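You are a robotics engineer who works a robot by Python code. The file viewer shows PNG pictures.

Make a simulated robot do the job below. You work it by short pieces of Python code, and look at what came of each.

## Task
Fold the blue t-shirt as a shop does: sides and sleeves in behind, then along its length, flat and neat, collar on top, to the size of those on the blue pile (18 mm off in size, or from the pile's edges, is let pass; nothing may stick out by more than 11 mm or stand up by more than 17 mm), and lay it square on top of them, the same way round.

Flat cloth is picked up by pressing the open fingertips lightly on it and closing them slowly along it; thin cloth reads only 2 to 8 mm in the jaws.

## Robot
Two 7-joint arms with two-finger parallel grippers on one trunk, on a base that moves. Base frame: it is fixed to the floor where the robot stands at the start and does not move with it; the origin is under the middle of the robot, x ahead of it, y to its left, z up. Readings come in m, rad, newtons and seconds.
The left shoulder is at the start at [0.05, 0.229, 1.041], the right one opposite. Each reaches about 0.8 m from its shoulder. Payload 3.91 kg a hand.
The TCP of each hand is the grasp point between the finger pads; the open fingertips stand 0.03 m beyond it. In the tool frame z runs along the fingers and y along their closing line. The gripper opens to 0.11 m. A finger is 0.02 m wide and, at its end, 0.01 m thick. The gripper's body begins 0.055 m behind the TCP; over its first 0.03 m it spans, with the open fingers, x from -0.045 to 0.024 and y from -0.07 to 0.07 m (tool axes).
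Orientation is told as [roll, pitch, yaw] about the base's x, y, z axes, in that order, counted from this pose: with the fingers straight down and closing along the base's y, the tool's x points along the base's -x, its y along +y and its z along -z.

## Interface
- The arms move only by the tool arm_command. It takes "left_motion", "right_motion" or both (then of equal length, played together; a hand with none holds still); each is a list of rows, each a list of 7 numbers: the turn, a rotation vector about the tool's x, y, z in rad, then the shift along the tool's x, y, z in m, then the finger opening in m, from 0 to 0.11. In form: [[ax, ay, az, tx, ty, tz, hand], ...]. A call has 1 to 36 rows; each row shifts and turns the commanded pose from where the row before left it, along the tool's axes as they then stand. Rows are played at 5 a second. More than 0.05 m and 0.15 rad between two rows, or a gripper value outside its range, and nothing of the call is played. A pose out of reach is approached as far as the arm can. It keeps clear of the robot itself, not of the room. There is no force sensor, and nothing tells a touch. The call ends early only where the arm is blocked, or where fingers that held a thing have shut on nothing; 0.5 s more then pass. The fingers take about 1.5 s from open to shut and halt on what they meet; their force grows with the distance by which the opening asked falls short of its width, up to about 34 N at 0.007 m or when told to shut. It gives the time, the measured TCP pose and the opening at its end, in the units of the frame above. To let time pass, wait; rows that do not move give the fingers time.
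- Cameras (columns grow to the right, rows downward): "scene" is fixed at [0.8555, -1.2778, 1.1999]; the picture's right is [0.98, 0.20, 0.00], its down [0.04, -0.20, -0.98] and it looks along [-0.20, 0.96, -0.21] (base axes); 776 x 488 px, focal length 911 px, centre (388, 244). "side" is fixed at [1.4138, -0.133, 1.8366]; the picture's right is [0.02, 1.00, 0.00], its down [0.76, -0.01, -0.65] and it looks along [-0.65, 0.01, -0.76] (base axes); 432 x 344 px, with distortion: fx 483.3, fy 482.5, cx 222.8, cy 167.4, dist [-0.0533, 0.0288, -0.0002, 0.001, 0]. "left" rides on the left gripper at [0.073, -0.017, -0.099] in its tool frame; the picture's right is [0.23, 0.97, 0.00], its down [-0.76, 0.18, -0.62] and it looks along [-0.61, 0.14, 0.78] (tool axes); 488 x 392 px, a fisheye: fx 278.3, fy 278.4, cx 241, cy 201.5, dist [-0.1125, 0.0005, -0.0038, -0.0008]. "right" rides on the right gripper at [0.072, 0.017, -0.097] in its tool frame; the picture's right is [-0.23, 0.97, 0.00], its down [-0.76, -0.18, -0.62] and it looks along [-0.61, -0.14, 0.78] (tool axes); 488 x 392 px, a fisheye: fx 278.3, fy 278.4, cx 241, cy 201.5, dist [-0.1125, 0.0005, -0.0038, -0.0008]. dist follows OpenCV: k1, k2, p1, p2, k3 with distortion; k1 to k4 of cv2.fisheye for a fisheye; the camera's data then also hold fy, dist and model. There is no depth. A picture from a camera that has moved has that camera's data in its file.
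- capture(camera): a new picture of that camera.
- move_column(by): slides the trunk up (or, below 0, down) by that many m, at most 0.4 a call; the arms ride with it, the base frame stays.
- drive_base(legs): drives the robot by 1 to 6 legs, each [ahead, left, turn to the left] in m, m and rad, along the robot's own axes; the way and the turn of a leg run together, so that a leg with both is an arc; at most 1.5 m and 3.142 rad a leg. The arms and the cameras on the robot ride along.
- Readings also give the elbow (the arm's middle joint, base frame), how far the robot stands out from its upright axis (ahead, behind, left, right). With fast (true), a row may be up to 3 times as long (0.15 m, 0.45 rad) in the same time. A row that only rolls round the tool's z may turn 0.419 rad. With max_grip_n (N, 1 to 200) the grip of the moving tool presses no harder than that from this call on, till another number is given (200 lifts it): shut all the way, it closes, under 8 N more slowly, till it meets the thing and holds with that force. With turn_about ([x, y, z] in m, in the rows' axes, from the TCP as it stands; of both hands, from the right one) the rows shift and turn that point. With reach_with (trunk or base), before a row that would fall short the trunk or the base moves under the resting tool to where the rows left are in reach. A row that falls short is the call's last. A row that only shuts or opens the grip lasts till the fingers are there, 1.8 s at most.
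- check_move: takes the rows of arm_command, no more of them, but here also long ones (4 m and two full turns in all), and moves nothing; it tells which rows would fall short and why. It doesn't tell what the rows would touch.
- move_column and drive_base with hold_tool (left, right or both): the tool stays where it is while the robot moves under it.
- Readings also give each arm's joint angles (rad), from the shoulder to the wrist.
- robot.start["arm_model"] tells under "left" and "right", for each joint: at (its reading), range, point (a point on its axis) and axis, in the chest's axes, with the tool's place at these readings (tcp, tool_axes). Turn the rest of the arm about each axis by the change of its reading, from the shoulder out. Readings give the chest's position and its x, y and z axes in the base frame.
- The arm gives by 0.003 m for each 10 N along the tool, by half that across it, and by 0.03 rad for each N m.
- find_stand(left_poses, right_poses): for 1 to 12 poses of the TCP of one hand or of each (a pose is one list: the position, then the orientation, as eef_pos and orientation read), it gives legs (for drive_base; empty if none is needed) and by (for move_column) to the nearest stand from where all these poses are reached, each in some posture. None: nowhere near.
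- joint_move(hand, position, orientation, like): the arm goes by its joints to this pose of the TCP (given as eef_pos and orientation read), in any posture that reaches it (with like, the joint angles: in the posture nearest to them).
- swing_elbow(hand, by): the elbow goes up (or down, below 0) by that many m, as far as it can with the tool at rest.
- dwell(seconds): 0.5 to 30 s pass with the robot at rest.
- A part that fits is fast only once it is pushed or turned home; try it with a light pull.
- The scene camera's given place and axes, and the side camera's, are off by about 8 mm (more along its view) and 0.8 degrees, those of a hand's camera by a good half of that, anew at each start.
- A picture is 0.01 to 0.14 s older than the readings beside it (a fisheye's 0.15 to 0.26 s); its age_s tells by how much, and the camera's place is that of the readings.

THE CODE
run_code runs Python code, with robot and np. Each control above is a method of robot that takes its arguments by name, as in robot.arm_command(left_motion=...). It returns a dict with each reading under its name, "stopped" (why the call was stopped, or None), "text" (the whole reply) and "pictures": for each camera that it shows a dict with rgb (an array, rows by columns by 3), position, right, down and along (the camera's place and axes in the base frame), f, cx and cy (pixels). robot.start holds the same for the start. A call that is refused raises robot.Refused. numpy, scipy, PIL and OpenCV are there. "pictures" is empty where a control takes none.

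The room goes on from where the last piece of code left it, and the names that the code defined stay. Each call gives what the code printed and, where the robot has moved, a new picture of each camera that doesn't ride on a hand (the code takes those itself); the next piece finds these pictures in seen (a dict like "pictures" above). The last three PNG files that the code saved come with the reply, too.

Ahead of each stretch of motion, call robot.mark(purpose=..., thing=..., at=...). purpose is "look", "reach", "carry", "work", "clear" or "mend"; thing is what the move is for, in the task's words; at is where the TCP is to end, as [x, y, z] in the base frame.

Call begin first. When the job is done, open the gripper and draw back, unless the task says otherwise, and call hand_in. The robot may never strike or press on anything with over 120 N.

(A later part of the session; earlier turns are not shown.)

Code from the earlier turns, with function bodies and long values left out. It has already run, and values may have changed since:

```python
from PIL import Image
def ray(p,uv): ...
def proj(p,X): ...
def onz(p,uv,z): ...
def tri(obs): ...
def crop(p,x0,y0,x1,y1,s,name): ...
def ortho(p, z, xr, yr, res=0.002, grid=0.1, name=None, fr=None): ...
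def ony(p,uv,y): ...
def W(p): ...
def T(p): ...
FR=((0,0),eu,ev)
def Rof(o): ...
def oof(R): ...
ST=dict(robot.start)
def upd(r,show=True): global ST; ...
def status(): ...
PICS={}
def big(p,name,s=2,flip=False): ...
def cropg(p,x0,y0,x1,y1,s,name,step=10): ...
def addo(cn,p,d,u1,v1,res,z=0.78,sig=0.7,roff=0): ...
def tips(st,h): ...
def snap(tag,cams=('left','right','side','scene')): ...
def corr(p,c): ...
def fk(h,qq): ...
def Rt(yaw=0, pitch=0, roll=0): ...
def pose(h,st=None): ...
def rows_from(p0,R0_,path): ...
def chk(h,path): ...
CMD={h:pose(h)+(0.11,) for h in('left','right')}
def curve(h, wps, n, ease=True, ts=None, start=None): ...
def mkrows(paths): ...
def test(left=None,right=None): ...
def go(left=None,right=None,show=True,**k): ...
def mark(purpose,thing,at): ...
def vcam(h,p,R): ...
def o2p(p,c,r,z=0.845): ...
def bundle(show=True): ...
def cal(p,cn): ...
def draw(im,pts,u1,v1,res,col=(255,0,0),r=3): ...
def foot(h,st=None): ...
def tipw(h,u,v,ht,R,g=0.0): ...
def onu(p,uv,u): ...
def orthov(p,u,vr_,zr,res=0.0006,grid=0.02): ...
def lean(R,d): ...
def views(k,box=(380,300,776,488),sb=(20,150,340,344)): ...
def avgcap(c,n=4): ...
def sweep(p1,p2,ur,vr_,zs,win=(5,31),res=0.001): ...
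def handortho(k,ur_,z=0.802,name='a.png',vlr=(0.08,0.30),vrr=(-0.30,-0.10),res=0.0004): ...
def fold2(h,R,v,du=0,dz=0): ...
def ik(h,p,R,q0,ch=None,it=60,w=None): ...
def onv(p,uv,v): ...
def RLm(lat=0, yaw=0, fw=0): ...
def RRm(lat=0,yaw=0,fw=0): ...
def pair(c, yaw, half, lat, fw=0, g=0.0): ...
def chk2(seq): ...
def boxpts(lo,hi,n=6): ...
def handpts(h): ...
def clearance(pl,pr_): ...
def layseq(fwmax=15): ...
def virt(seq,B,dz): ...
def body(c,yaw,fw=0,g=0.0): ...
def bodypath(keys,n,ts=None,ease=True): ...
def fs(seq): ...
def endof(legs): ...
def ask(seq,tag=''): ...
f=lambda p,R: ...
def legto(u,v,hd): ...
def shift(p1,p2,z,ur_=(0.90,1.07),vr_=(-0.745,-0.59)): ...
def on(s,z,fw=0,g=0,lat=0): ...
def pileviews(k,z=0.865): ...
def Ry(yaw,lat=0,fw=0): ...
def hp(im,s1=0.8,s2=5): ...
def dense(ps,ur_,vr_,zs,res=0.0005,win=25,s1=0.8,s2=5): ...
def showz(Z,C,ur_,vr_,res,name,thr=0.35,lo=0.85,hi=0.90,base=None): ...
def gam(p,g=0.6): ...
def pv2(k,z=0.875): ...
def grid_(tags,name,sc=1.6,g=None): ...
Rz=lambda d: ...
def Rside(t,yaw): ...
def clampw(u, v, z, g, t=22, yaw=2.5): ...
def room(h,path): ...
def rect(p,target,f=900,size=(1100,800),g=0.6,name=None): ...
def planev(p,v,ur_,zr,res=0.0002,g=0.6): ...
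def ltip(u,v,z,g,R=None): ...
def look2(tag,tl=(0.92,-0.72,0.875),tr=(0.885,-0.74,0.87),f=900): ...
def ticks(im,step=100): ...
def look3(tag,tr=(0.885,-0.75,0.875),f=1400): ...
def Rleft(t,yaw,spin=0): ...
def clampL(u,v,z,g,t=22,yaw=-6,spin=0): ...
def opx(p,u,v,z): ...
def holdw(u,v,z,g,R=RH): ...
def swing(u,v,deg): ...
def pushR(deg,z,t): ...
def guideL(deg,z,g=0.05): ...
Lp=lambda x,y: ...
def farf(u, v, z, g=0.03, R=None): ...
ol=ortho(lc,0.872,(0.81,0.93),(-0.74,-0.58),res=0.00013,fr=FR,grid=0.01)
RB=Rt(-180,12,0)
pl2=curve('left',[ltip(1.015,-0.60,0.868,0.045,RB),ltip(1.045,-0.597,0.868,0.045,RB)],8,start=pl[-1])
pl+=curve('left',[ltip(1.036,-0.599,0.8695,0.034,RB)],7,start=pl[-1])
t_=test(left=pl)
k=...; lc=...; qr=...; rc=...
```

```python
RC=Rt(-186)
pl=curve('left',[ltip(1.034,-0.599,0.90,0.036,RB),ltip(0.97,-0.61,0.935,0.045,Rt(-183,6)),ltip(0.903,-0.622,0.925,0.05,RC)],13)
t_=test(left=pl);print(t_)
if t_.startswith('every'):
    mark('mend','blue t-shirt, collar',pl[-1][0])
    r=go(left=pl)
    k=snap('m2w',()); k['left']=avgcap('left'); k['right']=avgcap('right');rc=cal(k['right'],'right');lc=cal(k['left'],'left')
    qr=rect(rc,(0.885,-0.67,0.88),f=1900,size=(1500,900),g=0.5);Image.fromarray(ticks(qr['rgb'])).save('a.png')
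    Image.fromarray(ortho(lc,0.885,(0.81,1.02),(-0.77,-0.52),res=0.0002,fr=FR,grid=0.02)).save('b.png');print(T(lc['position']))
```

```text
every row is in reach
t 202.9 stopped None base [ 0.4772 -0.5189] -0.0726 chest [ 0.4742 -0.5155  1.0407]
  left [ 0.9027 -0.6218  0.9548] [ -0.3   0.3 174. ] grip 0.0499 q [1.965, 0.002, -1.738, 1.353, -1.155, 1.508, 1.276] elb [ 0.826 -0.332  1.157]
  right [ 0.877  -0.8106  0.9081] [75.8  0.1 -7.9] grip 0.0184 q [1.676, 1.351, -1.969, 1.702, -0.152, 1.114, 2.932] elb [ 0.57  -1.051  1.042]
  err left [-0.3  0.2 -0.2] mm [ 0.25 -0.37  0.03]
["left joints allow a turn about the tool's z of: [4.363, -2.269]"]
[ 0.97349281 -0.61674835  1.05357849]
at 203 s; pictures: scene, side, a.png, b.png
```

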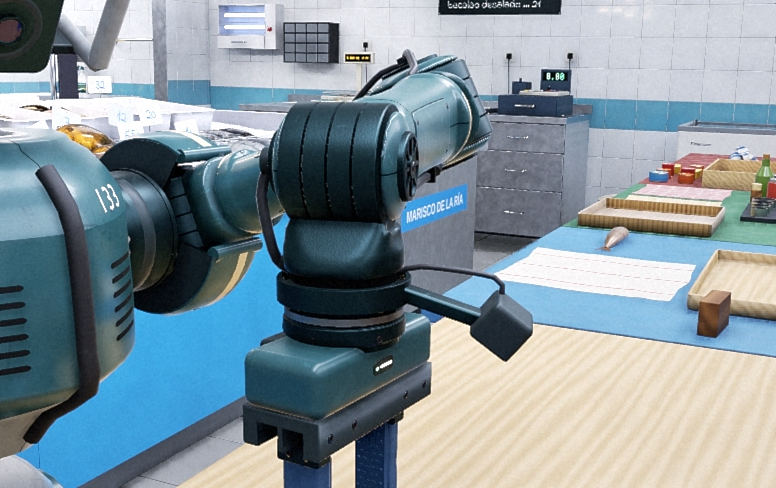

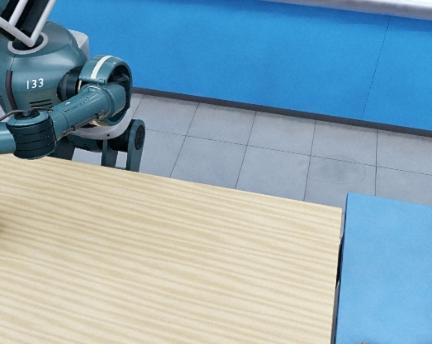

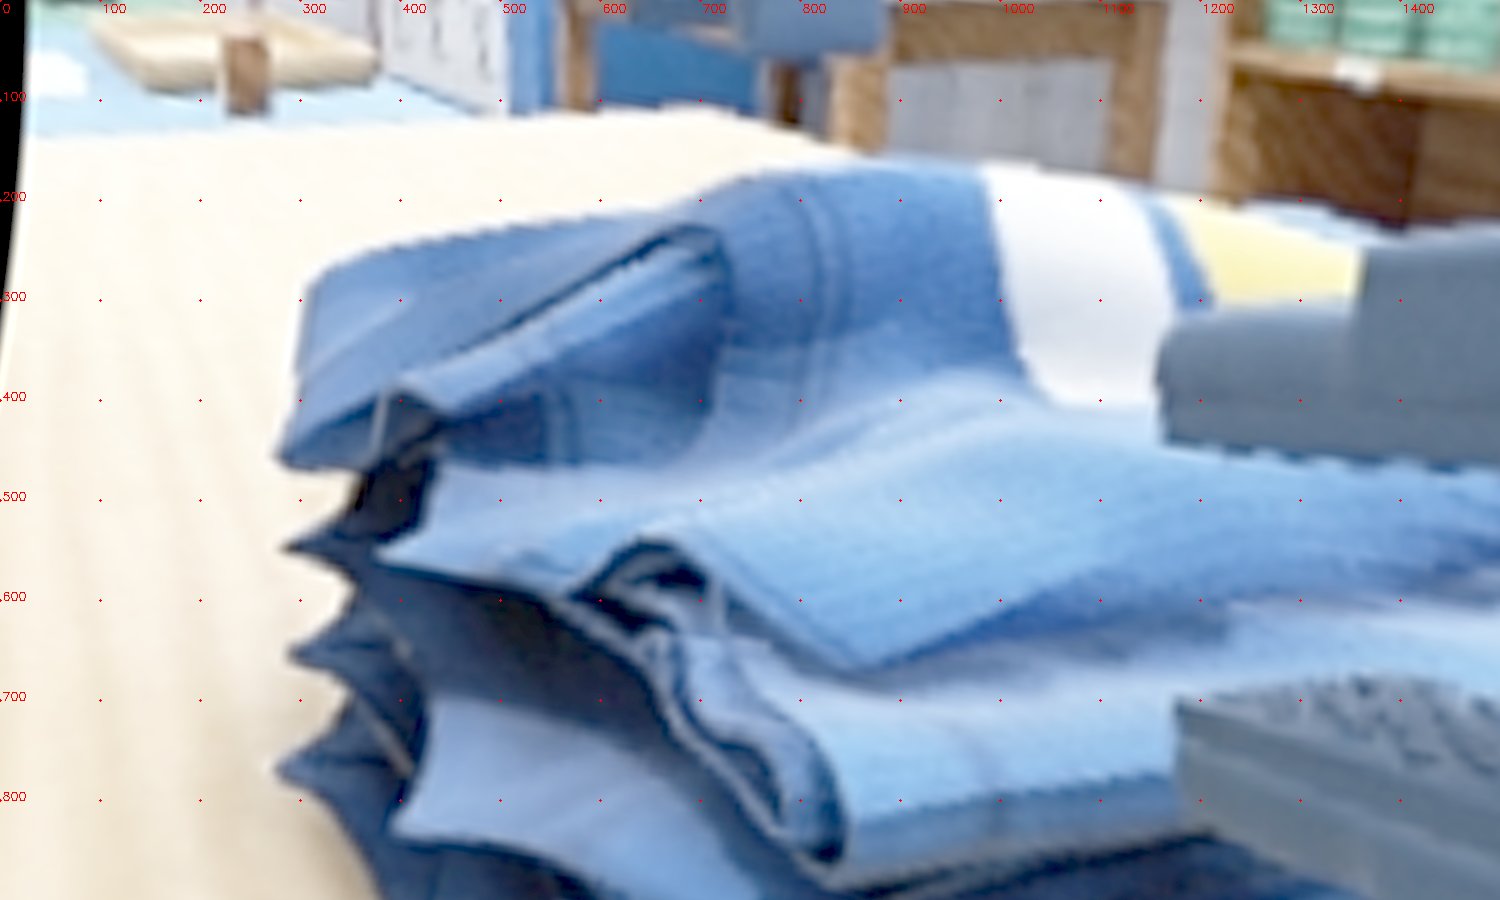

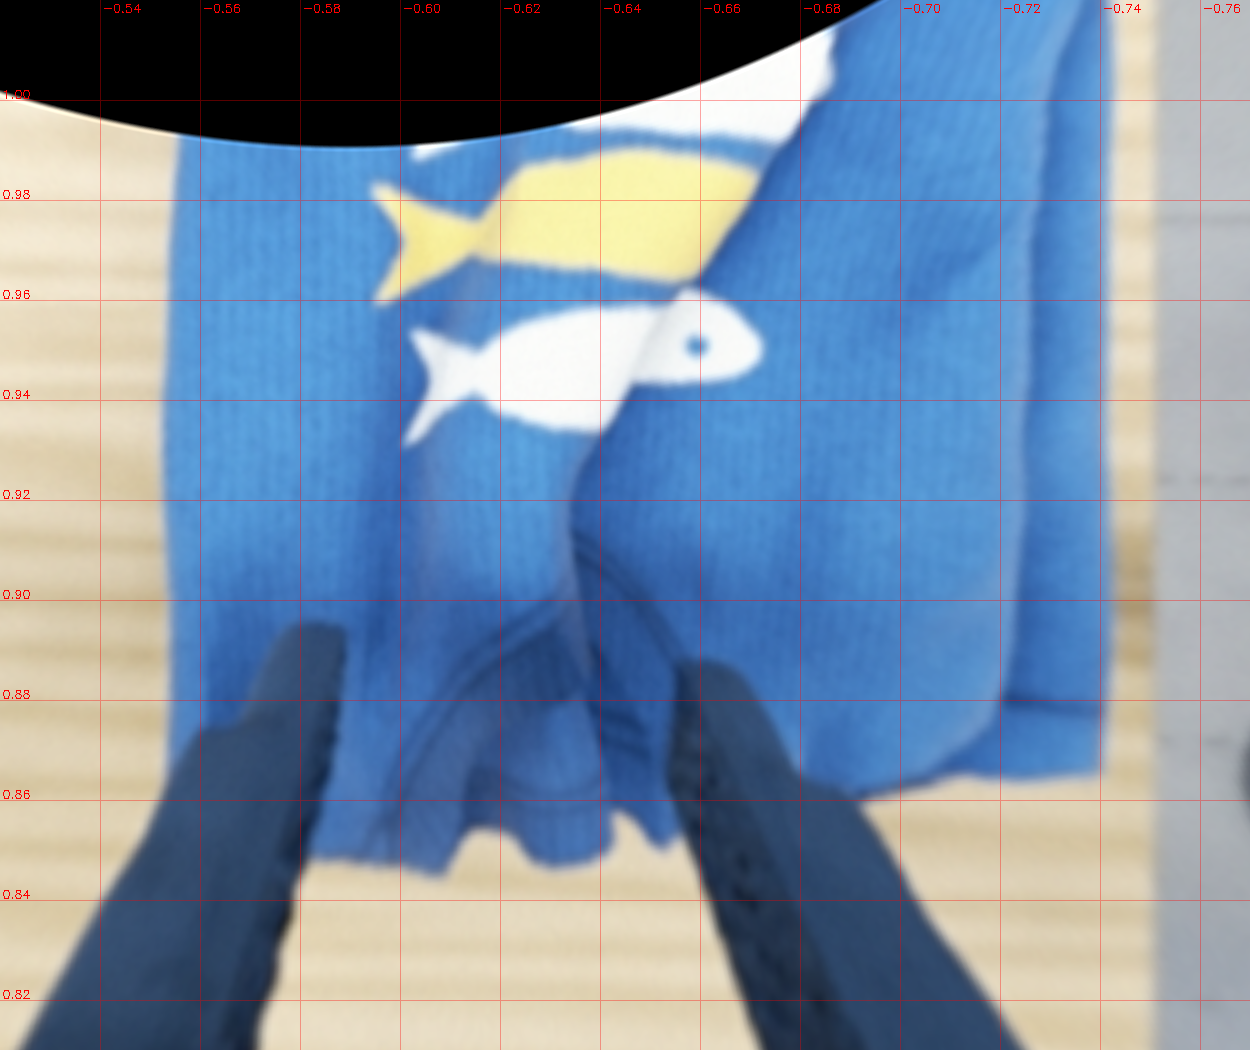

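```python
pl=curve('left',[ltip(0.898,-0.622,0.887,0.046,RC)],4)
pl+=curve('left',[ltip(0.8985,-0.6225,0.8865,0.0,RC)],7,ease=False,start=pl[-1])
pl+=[pl[-1]]
RC2=Rt(-186,-20,0)
pl2=curve('left',[ltip(0.903,-0.624,0.905,0,Rt(-186,-9)),ltip(0.914,-0.627,0.928,0.0,RC2)],8,start=pl[-1])
pr_=curve('right',[clampw(0.85,-0.735,0.895,0.03,8,-20),clampw(0.868,-0.672,0.897,0.03,5,-25)],10)
print(test(left=pl+pl2),test(right=pr_),clearance([pl2[-1]]*10,pr_))
r=go(left=pl)
if ST['left_grip_width']>0.002:
    r=go(left=pl2)
k=snap('m2x',()); k['left']=avgcap('left'); k['right']=avgcap('right');rc=cal(k['right'],'right');lc=cal(k['left'],'left')
qr=rect(rc,(0.875,-0.67,0.90),f=1900,size=(1500,900),g=0.5);Image.fromarray(ticks(qr['rgb'])).save('a.png')
Image.fromarray(gam(k['left'],0.8)['rgb']).resize((1220,980),Image.BICUBIC).save('b.png')
```

```text
every row is in reach every row is in reach [0.101, 0.097, 0.092, 0.085, 0.077, 0.067, 0.054, 0.04, 0.027, 0.023]
t 211.7 stopped None base [ 0.4772 -0.5189] -0.0726 chest [ 0.4742 -0.5155  1.0407]
  left [ 0.8988 -0.6224  0.9158] [ -0.2   0.  174. ] grip 0.0069 q [1.908, 0.002, -1.78, 1.4, -1.201, 1.438, 1.307] elb [ 0.832 -0.332  1.139]
  right [ 0.877  -0.8106  0.9081] [75.8  0.1 -7.9] grip 0.0184 q [1.676, 1.351, -1.969, 1.702, -0.152, 1.114, 2.932] elb [ 0.57  -1.051  1.042]
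  err left [ 0.3  0.1 -0.7] mm [ 0.23 -0.02  0.03]
["left joints allow a turn about the tool's z of: [4.363, -2.094]"]
t 213.9 stopped None base [ 0.4772 -0.5189] -0.0726 chest [ 0.4743 -0.5154  1.0407]
  left [ 0.9248 -0.6263  0.9561] [  2.3 -19.8 173.6] grip 0.0069 q [1.826, -0.122, -1.688, 0.894, -0.967, 1.772, 1.018] elb [ 0.833 -0.371  1.115]
  right [ 0.8771 -0.8105  0.9081] [75.8  0.1 -7.9] grip 0.0184 q [1.676, 1.351, -1.969, 1.702, -0.152, 1.114, 2.932] elb [ 0.57  -1.051  1.042]
  err left [ 0.5  0.7 -0.1] mm [-0.11 -0.05  0.05]
["left joints allow a turn about the tool's z of: [4.014, -2.094]"]
at 215 s; pictures: scene, side, a.png, b.png
```

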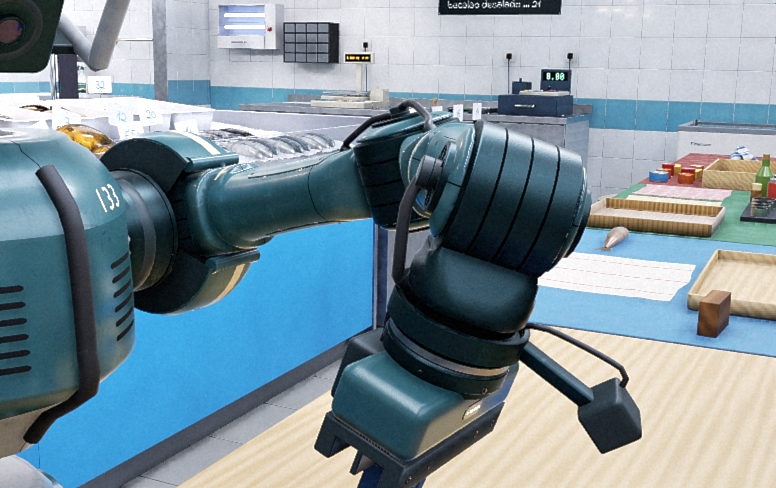

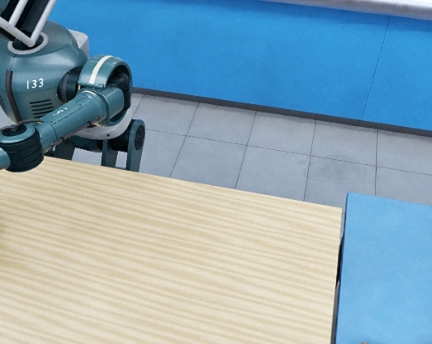

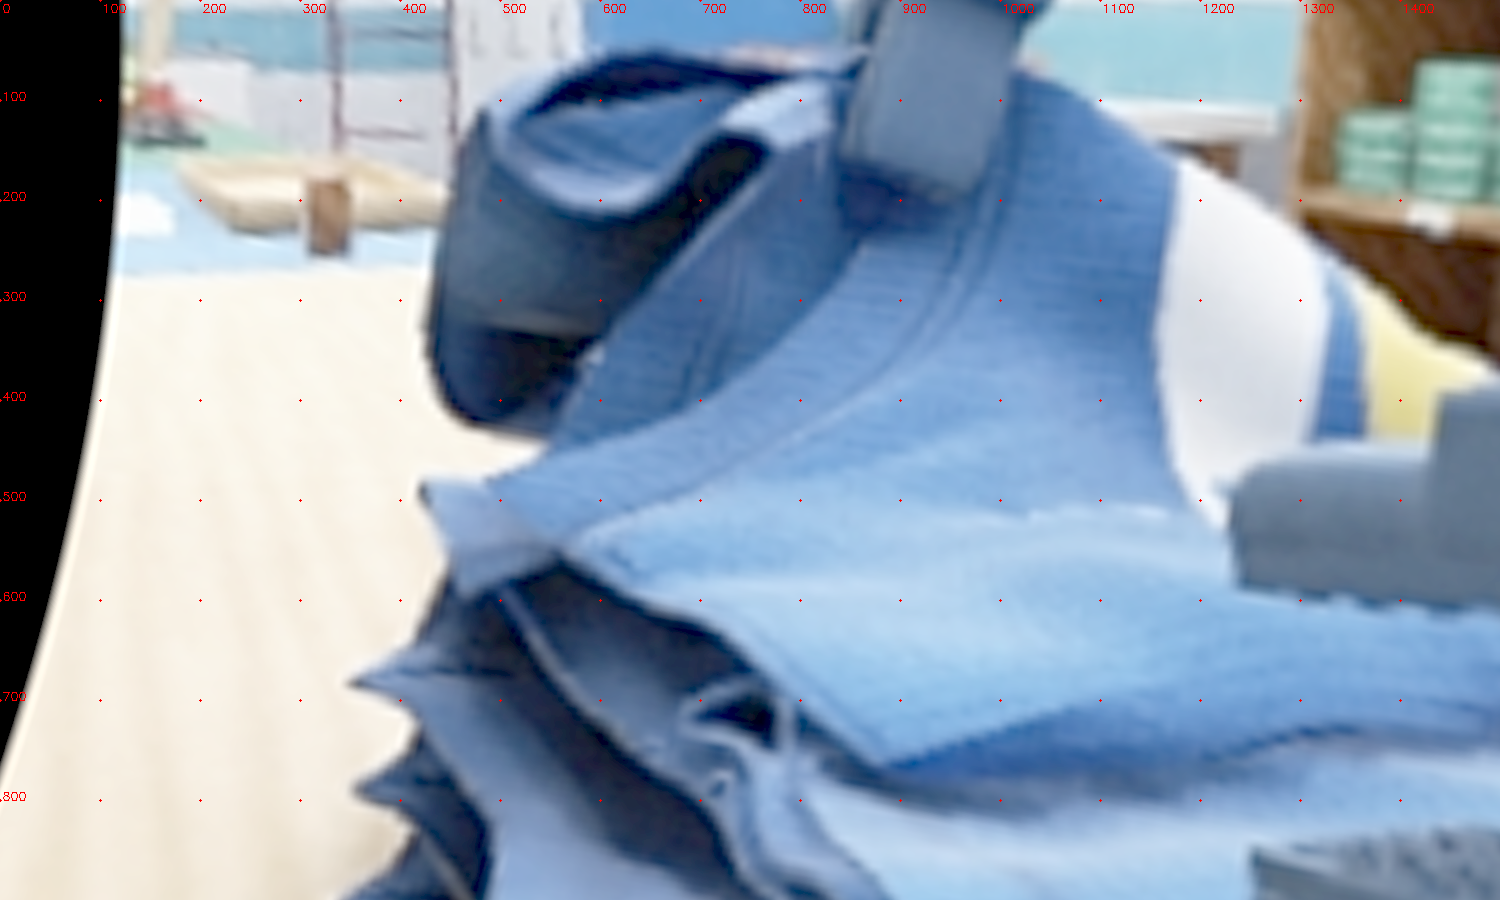

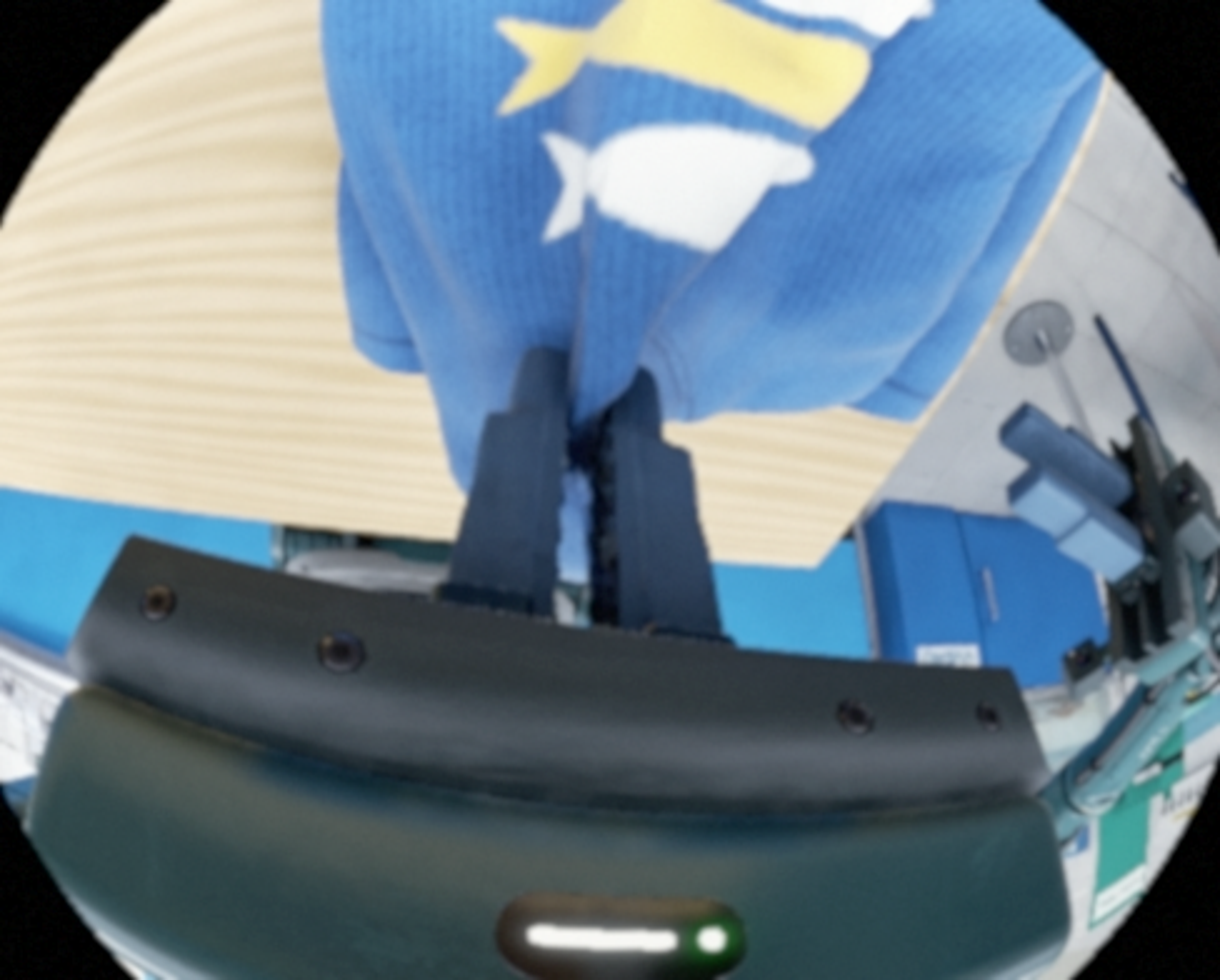

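```python
pr_=curve('right',[clampw(0.855,-0.765,0.886,0.028,11,-15),clampw(0.832,-0.728,0.877,0.036,8,-22)],9)
t_=test(right=pr_);print(t_,room('right',pr_)[-1])
X=pr_[-1][0]+np.array([[x,y,-0.055] for x in(-0.025,0.025) for y in(-0.07,0.07)])@pr_[-1][1].T;print(X.round(3))
if t_.startswith('every'):
    mark('mend','blue t-shirt, right neck corner',pr_[-1][0])
    r=go(right=pr_)
    k=snap('m2y',()); k['right']=avgcap('right',6);rc2=cal(k['right'],'right')
    q1_=rect(cal(PICS['m2x']['right'],'right'),(0.86,-0.67,0.89),f=2200,size=(900,800),g=0.5);q2_=rect(rc2,(0.86,-0.67,0.89),f=1900,size=(900,800),g=0.5)
    Image.fromarray(np.hstack([ticks(q1_['rgb']),ticks(q2_['rgb'])])).save('a.png');print(T(rc2['position']))
```

```text
every row is in reach (np.float64(0.837), np.float64(0.85))
[[ 0.821 -0.822  0.837]
 [ 0.828 -0.804  0.976]
 [ 0.775 -0.803  0.837]
 [ 0.782 -0.785  0.976]]
t 216.7 stopped None base [ 0.4772 -0.5189] -0.0726 chest [ 0.4742 -0.5154  1.0407]
  left [ 0.9244 -0.6267  0.9559] [  2.3 -19.7 173.6] grip 0.0069 q [1.826, -0.122, -1.688, 0.897, -0.969, 1.77, 1.019] elb [ 0.833 -0.371  1.116]
  right [ 0.8222 -0.7526  0.8993] [ 82.1   0.1 -21.9] grip 0.0352 q [1.574, 1.564, -1.997, 2.15, 0.0, 0.651, 2.742] elb [ 0.504 -1.058  1.032]
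  err right [0.4 0.7 0.3] mm [0.14 0.07 0.13]
["right joints allow a turn about the tool's z of: [0.175, -5.76]"]
[ 0.71226207 -0.81627807  0.93497627]
at 217 s; pictures: scene, side, a.png
```

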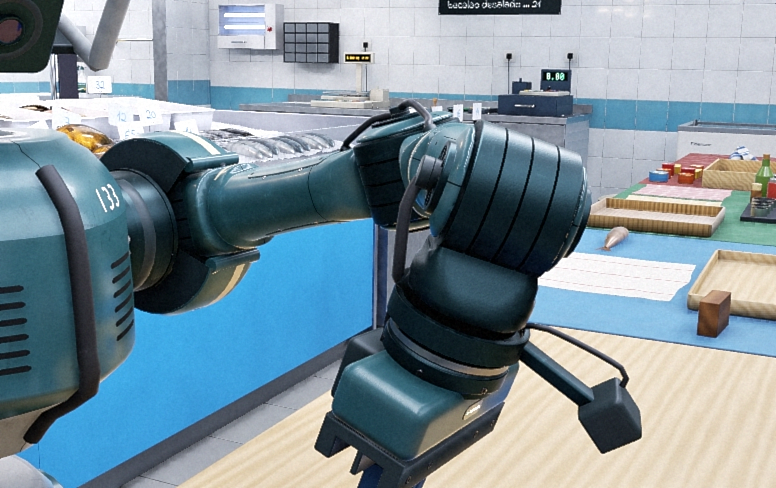

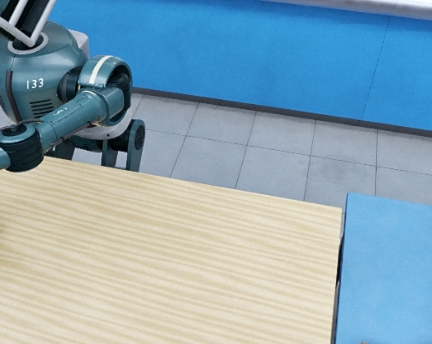

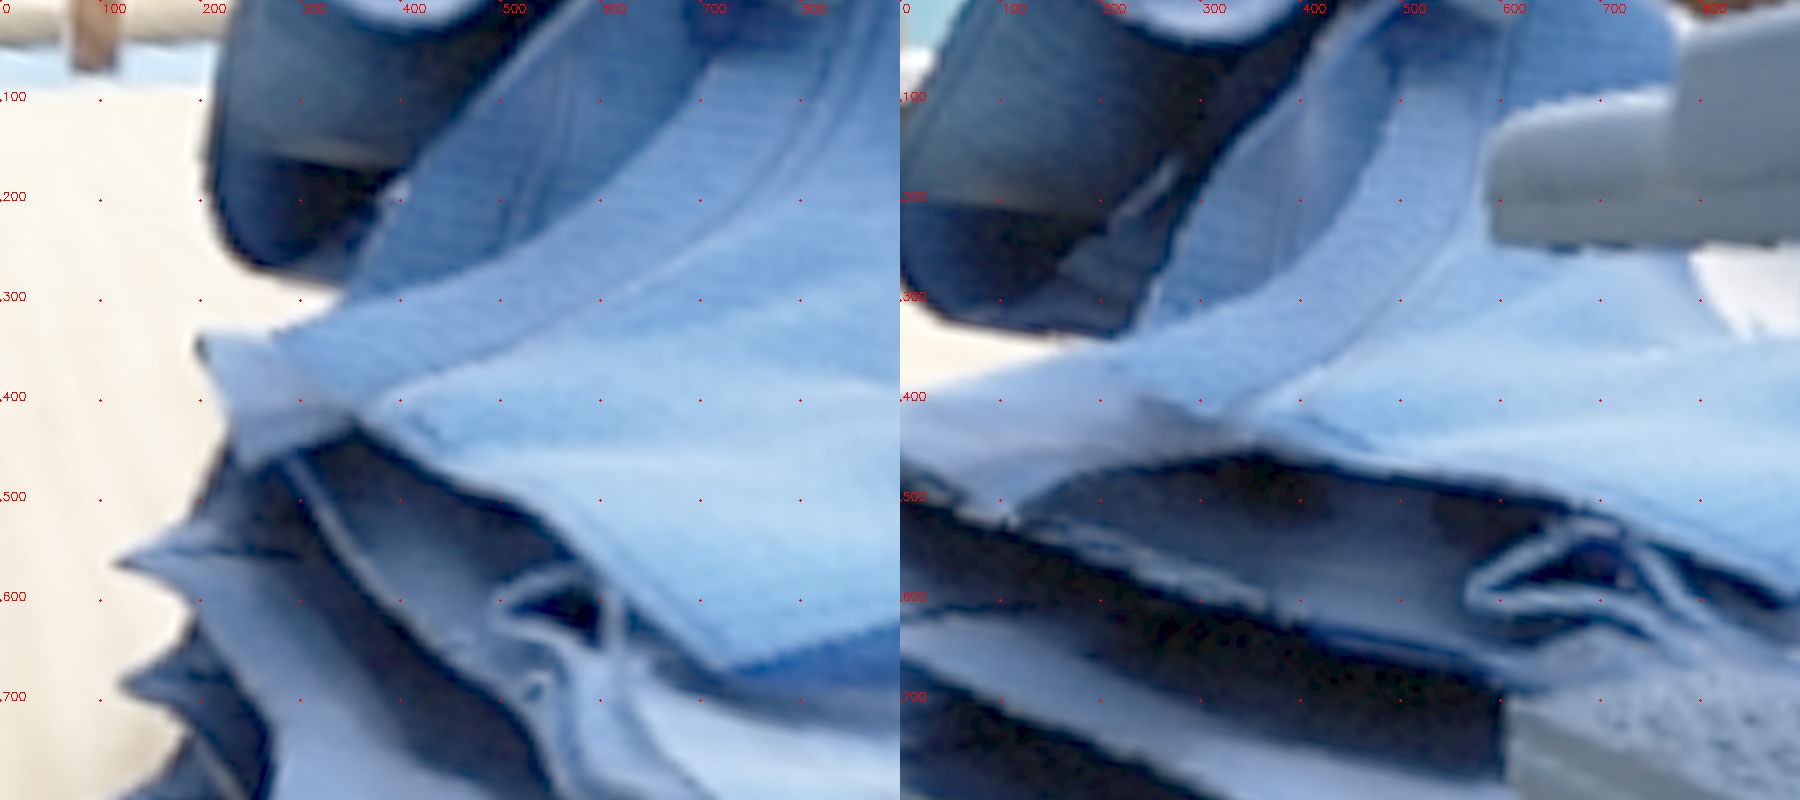

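```python
for n,a,b in [('neck',(275,340),(212,365)),('notch',(372,403),(350,412)),('sh1',(440,445),(470,452)),('sh2',(555,525),(680,505)),('flaptip',(495,612),(570,597)),('hump',(600,570),(712,522))]:
    X,e=tri([(q1_,a),(q2_,b)]);print(n,T(X).round(4),e)
q=rect(rc2,(0.86,-0.65,0.885),f=1300,size=(1500,900),g=0.45);Image.fromarray(ticks(q['rgb'])).save('a.png')
```

```text
neck [ 0.8462 -0.645   0.8923] [array([-0.1, -1.3]), array([0.2, 1.3])]
notch [ 0.8538 -0.6603  0.8879] [array([-0.1, -1.8]), array([0.3, 1.8])]
sh1 [ 0.8569 -0.676   0.8862] [array([0.2, 5.2]), array([-0.8, -5.1])]
sh2 [ 0.8603 -0.7022  0.8848] [array([0.1, 7.5]), array([-1.2, -7.3])]
flaptip [ 0.8586 -0.6893  0.8718] [array([-0. ,  1.3]), array([-0.2, -1.3])]
hump [ 0.8647 -0.7033  0.8811] [array([-0.1, -4. ]), array([0.7, 3.8])]
at 217 s; pictures: a.png
```

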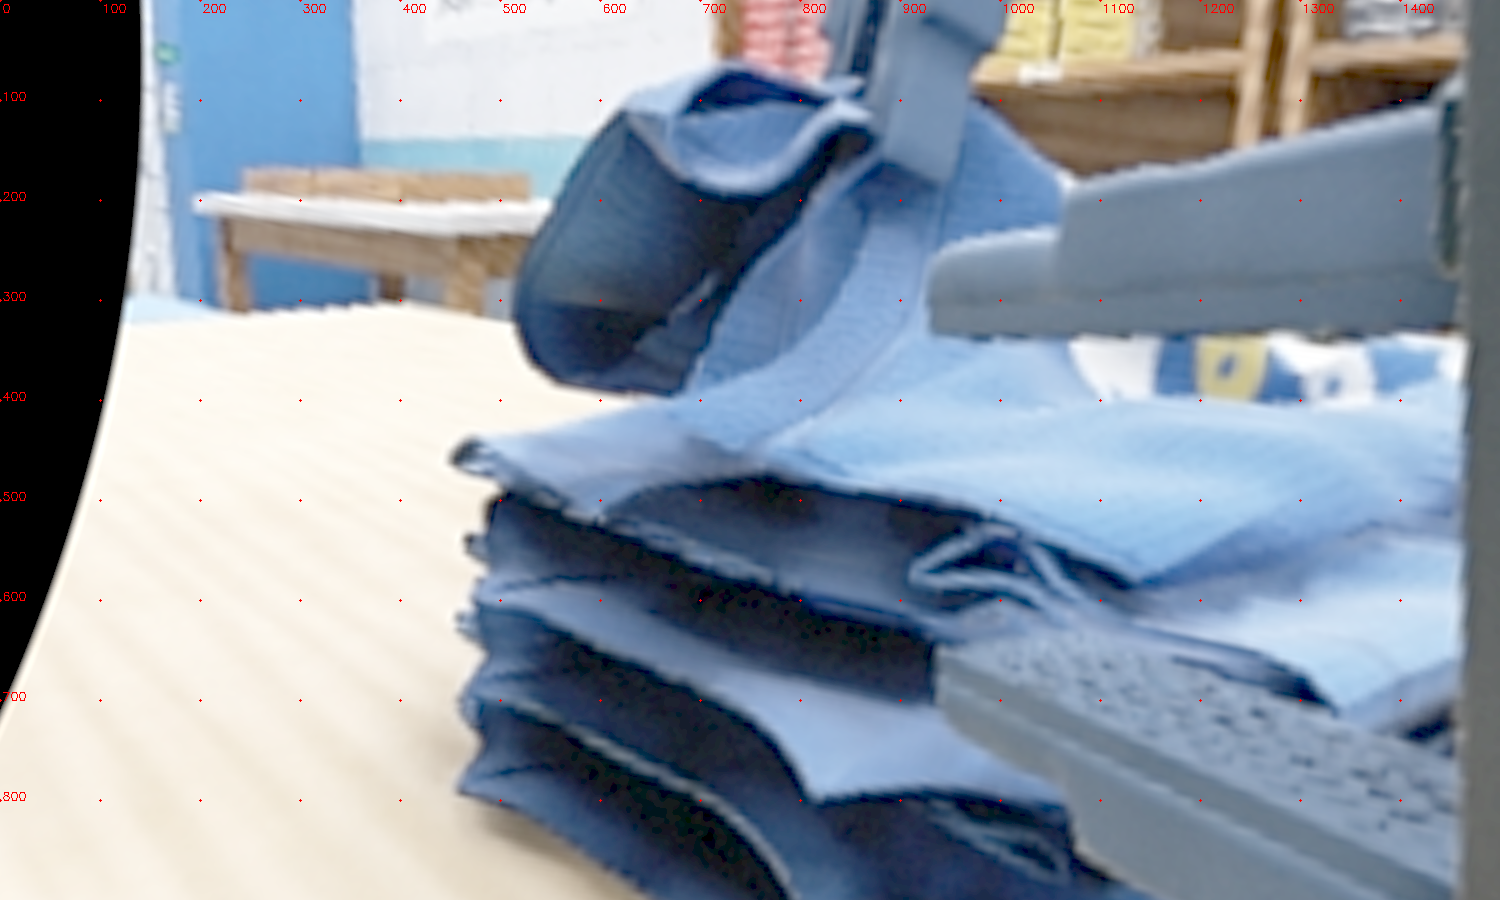

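```python
import inspect
k=snap('r0',()); k['left']=avgcap('left'); k['right']=avgcap('right')
qr=rect(cal(k['right'],'right'),(0.87,-0.68,0.875),f=1200,size=(1400,900),g=0.55)
Image.fromarray(ticks(qr['rgb'])).save('a.png')
ql=rect(cal(k['left'],'left'),(0.89,-0.65,0.875),f=700,size=(1400,1000),g=0.55)
Image.fromarray(ticks(ql['rgb'])).save('b.png')
print(T(qr['position']),T(ql['position']))
print(pose('left'),pose('right'))
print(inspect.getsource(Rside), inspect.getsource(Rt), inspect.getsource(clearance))
```

```text
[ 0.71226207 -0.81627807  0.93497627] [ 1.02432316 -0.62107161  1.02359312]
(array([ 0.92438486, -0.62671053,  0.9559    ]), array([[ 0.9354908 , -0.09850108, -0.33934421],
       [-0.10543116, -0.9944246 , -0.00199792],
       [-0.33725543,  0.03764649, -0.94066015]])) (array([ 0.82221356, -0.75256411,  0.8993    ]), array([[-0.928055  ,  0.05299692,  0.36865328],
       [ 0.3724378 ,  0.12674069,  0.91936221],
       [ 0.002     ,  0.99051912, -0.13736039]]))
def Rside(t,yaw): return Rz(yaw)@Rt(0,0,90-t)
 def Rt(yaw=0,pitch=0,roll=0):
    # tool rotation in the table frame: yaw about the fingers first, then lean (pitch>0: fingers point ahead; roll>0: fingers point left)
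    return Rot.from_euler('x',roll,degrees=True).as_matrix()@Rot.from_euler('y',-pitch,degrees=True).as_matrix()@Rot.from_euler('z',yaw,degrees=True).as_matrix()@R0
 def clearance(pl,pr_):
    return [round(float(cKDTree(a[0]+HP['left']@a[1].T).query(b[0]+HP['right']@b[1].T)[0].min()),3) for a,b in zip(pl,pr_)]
at 217 s; pictures: a.png, b.png
```

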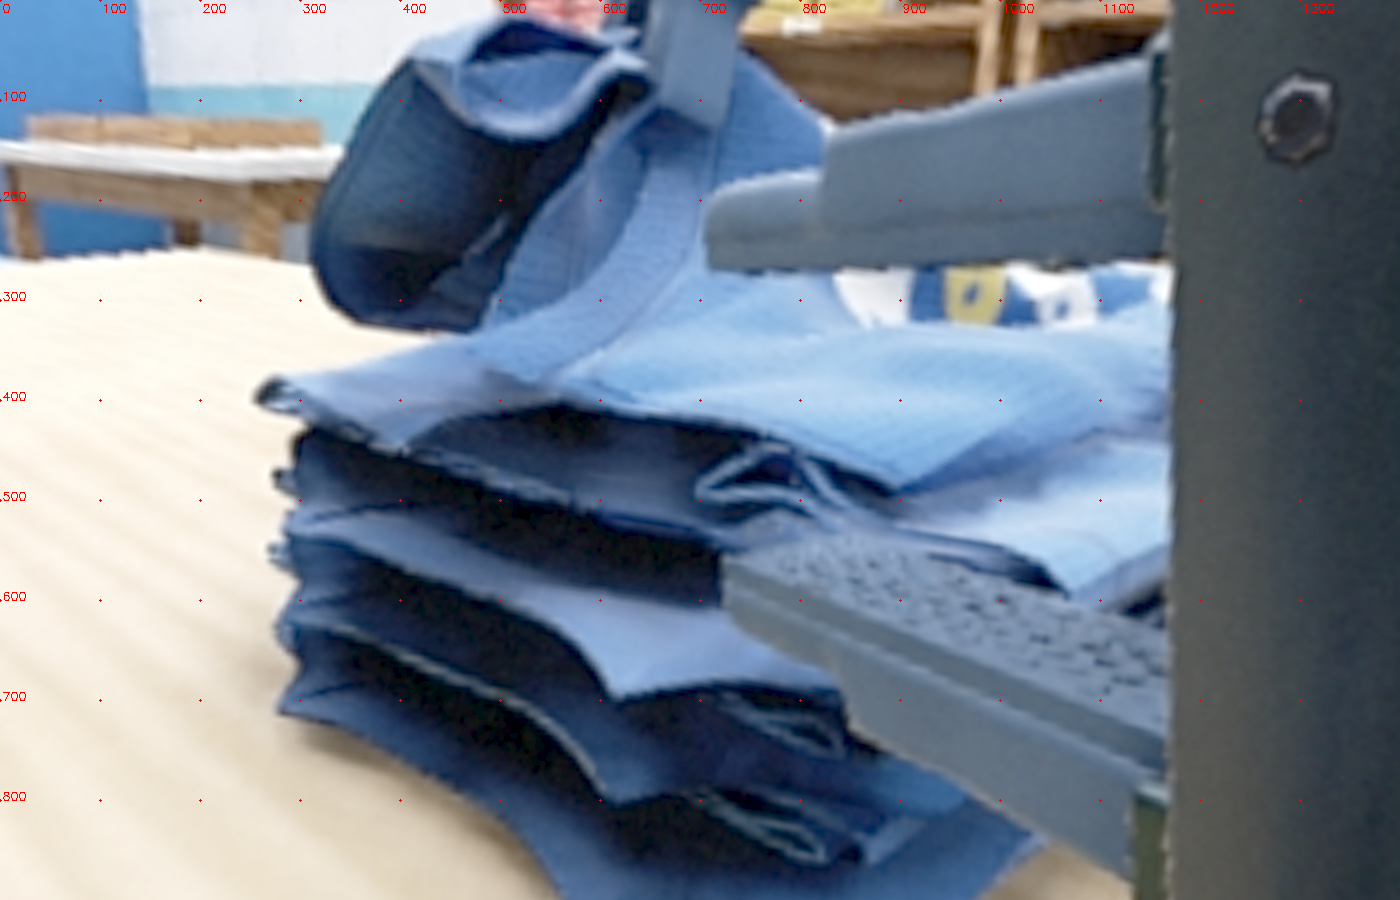

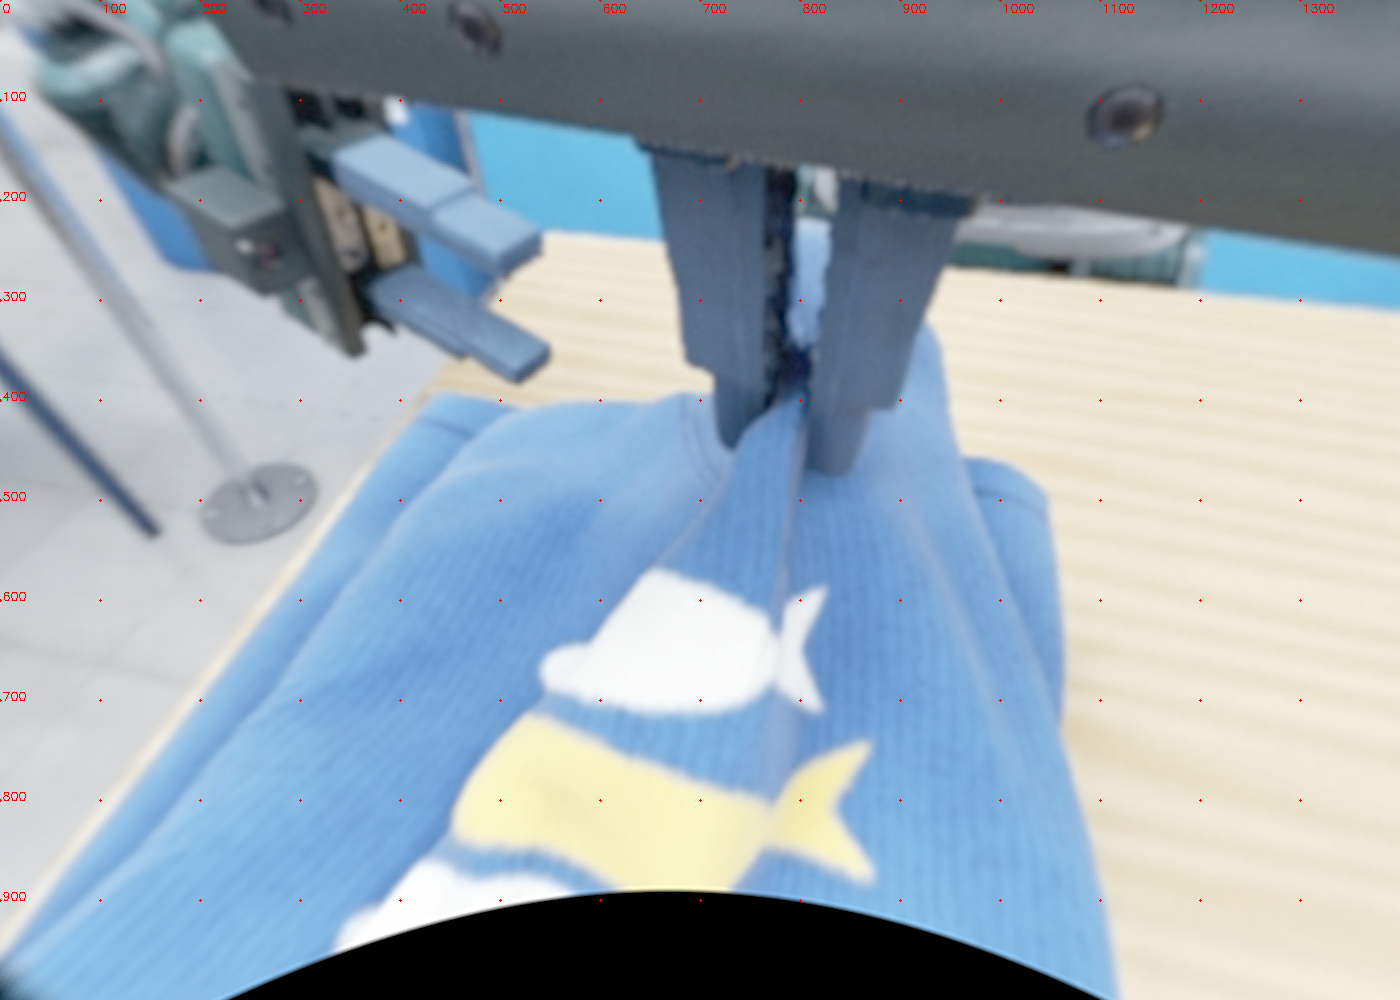

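```python
wp=[clampw(0.836,-0.703,0.878,0.036,11,-27),clampw(0.845,-0.684,0.878,0.036,13,-30)]
pr=curve('right',wp,6)
full=curve('right',wp+[clampw(0.861,-0.657,0.879,0.036,13,-30)],10)
print(test(None,full))
print(clearance([CMD['left']]*len(full),full))
# rail bottom
for p,R,g in full[::3]+[full[-1]]:
    n=R[:,1]*np.sign(R[2,1]); print((p-0.055*R[:,2]-0.07*n).round(3))
```

```text
every row is in reach
[0.075, 0.069, 0.063, 0.057, 0.05, 0.042, 0.036, 0.033, 0.029, 0.027]
[ 0.797 -0.81   0.838]
[ 0.794 -0.787  0.843]
[ 0.801 -0.759  0.847]
[ 0.814 -0.739  0.847]
[ 0.814 -0.739  0.847]
at 217 s; pictures: scene, side
```

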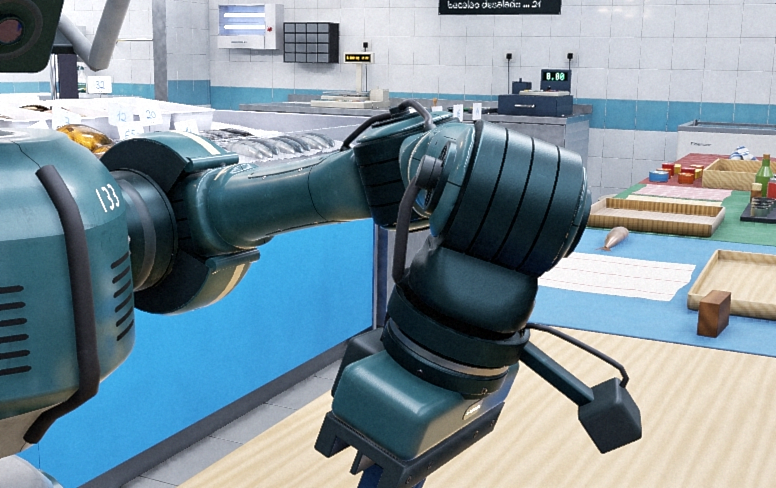

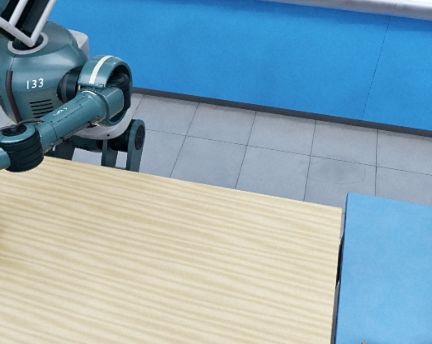

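```python
mark('mend','blue t-shirt',wp[-1][0])
go(None,pr)
k=snap('r1',()); k['left']=avgcap('left'); k['right']=avgcap('right')
qr1=rect(cal(k['right'],'right'),(0.86,-0.665,0.885),f=1200,size=(1400,900),g=0.55)
Image.fromarray(ticks(qr1['rgb'])).save('a.png')
ql1=rect(cal(k['left'],'left'),(0.86,-0.67,0.885),f=1300,size=(1400,900),g=0.55)
Image.fromarray(ticks(ql1['rgb'])).save('b.png')
```

```text
t 218.6 stopped None base [ 0.4772 -0.5189] -0.0726 chest [ 0.4742 -0.5154  1.0407]
  left [ 0.9244 -0.6267  0.9558] [  2.3 -19.7 173.6] grip 0.0069 q [1.826, -0.122, -1.688, 0.897, -0.969, 1.77, 1.019] elb [ 0.833 -0.371  1.116]
  right [ 0.833  -0.7051  0.9025] [ 77.    0.  -29.9] grip 0.0352 q [1.585, 1.491, -1.972, 2.327, -0.094, 0.25, 2.901] elb [ 0.526 -1.058  1.033]
  err right [0.5 0.7 0.2] mm [ 0.   -0.    0.11]
["right joints allow a turn about the tool's z of: [0.349, -6.109]"]
at 219 s; pictures: scene, side, a.png, b.png
```

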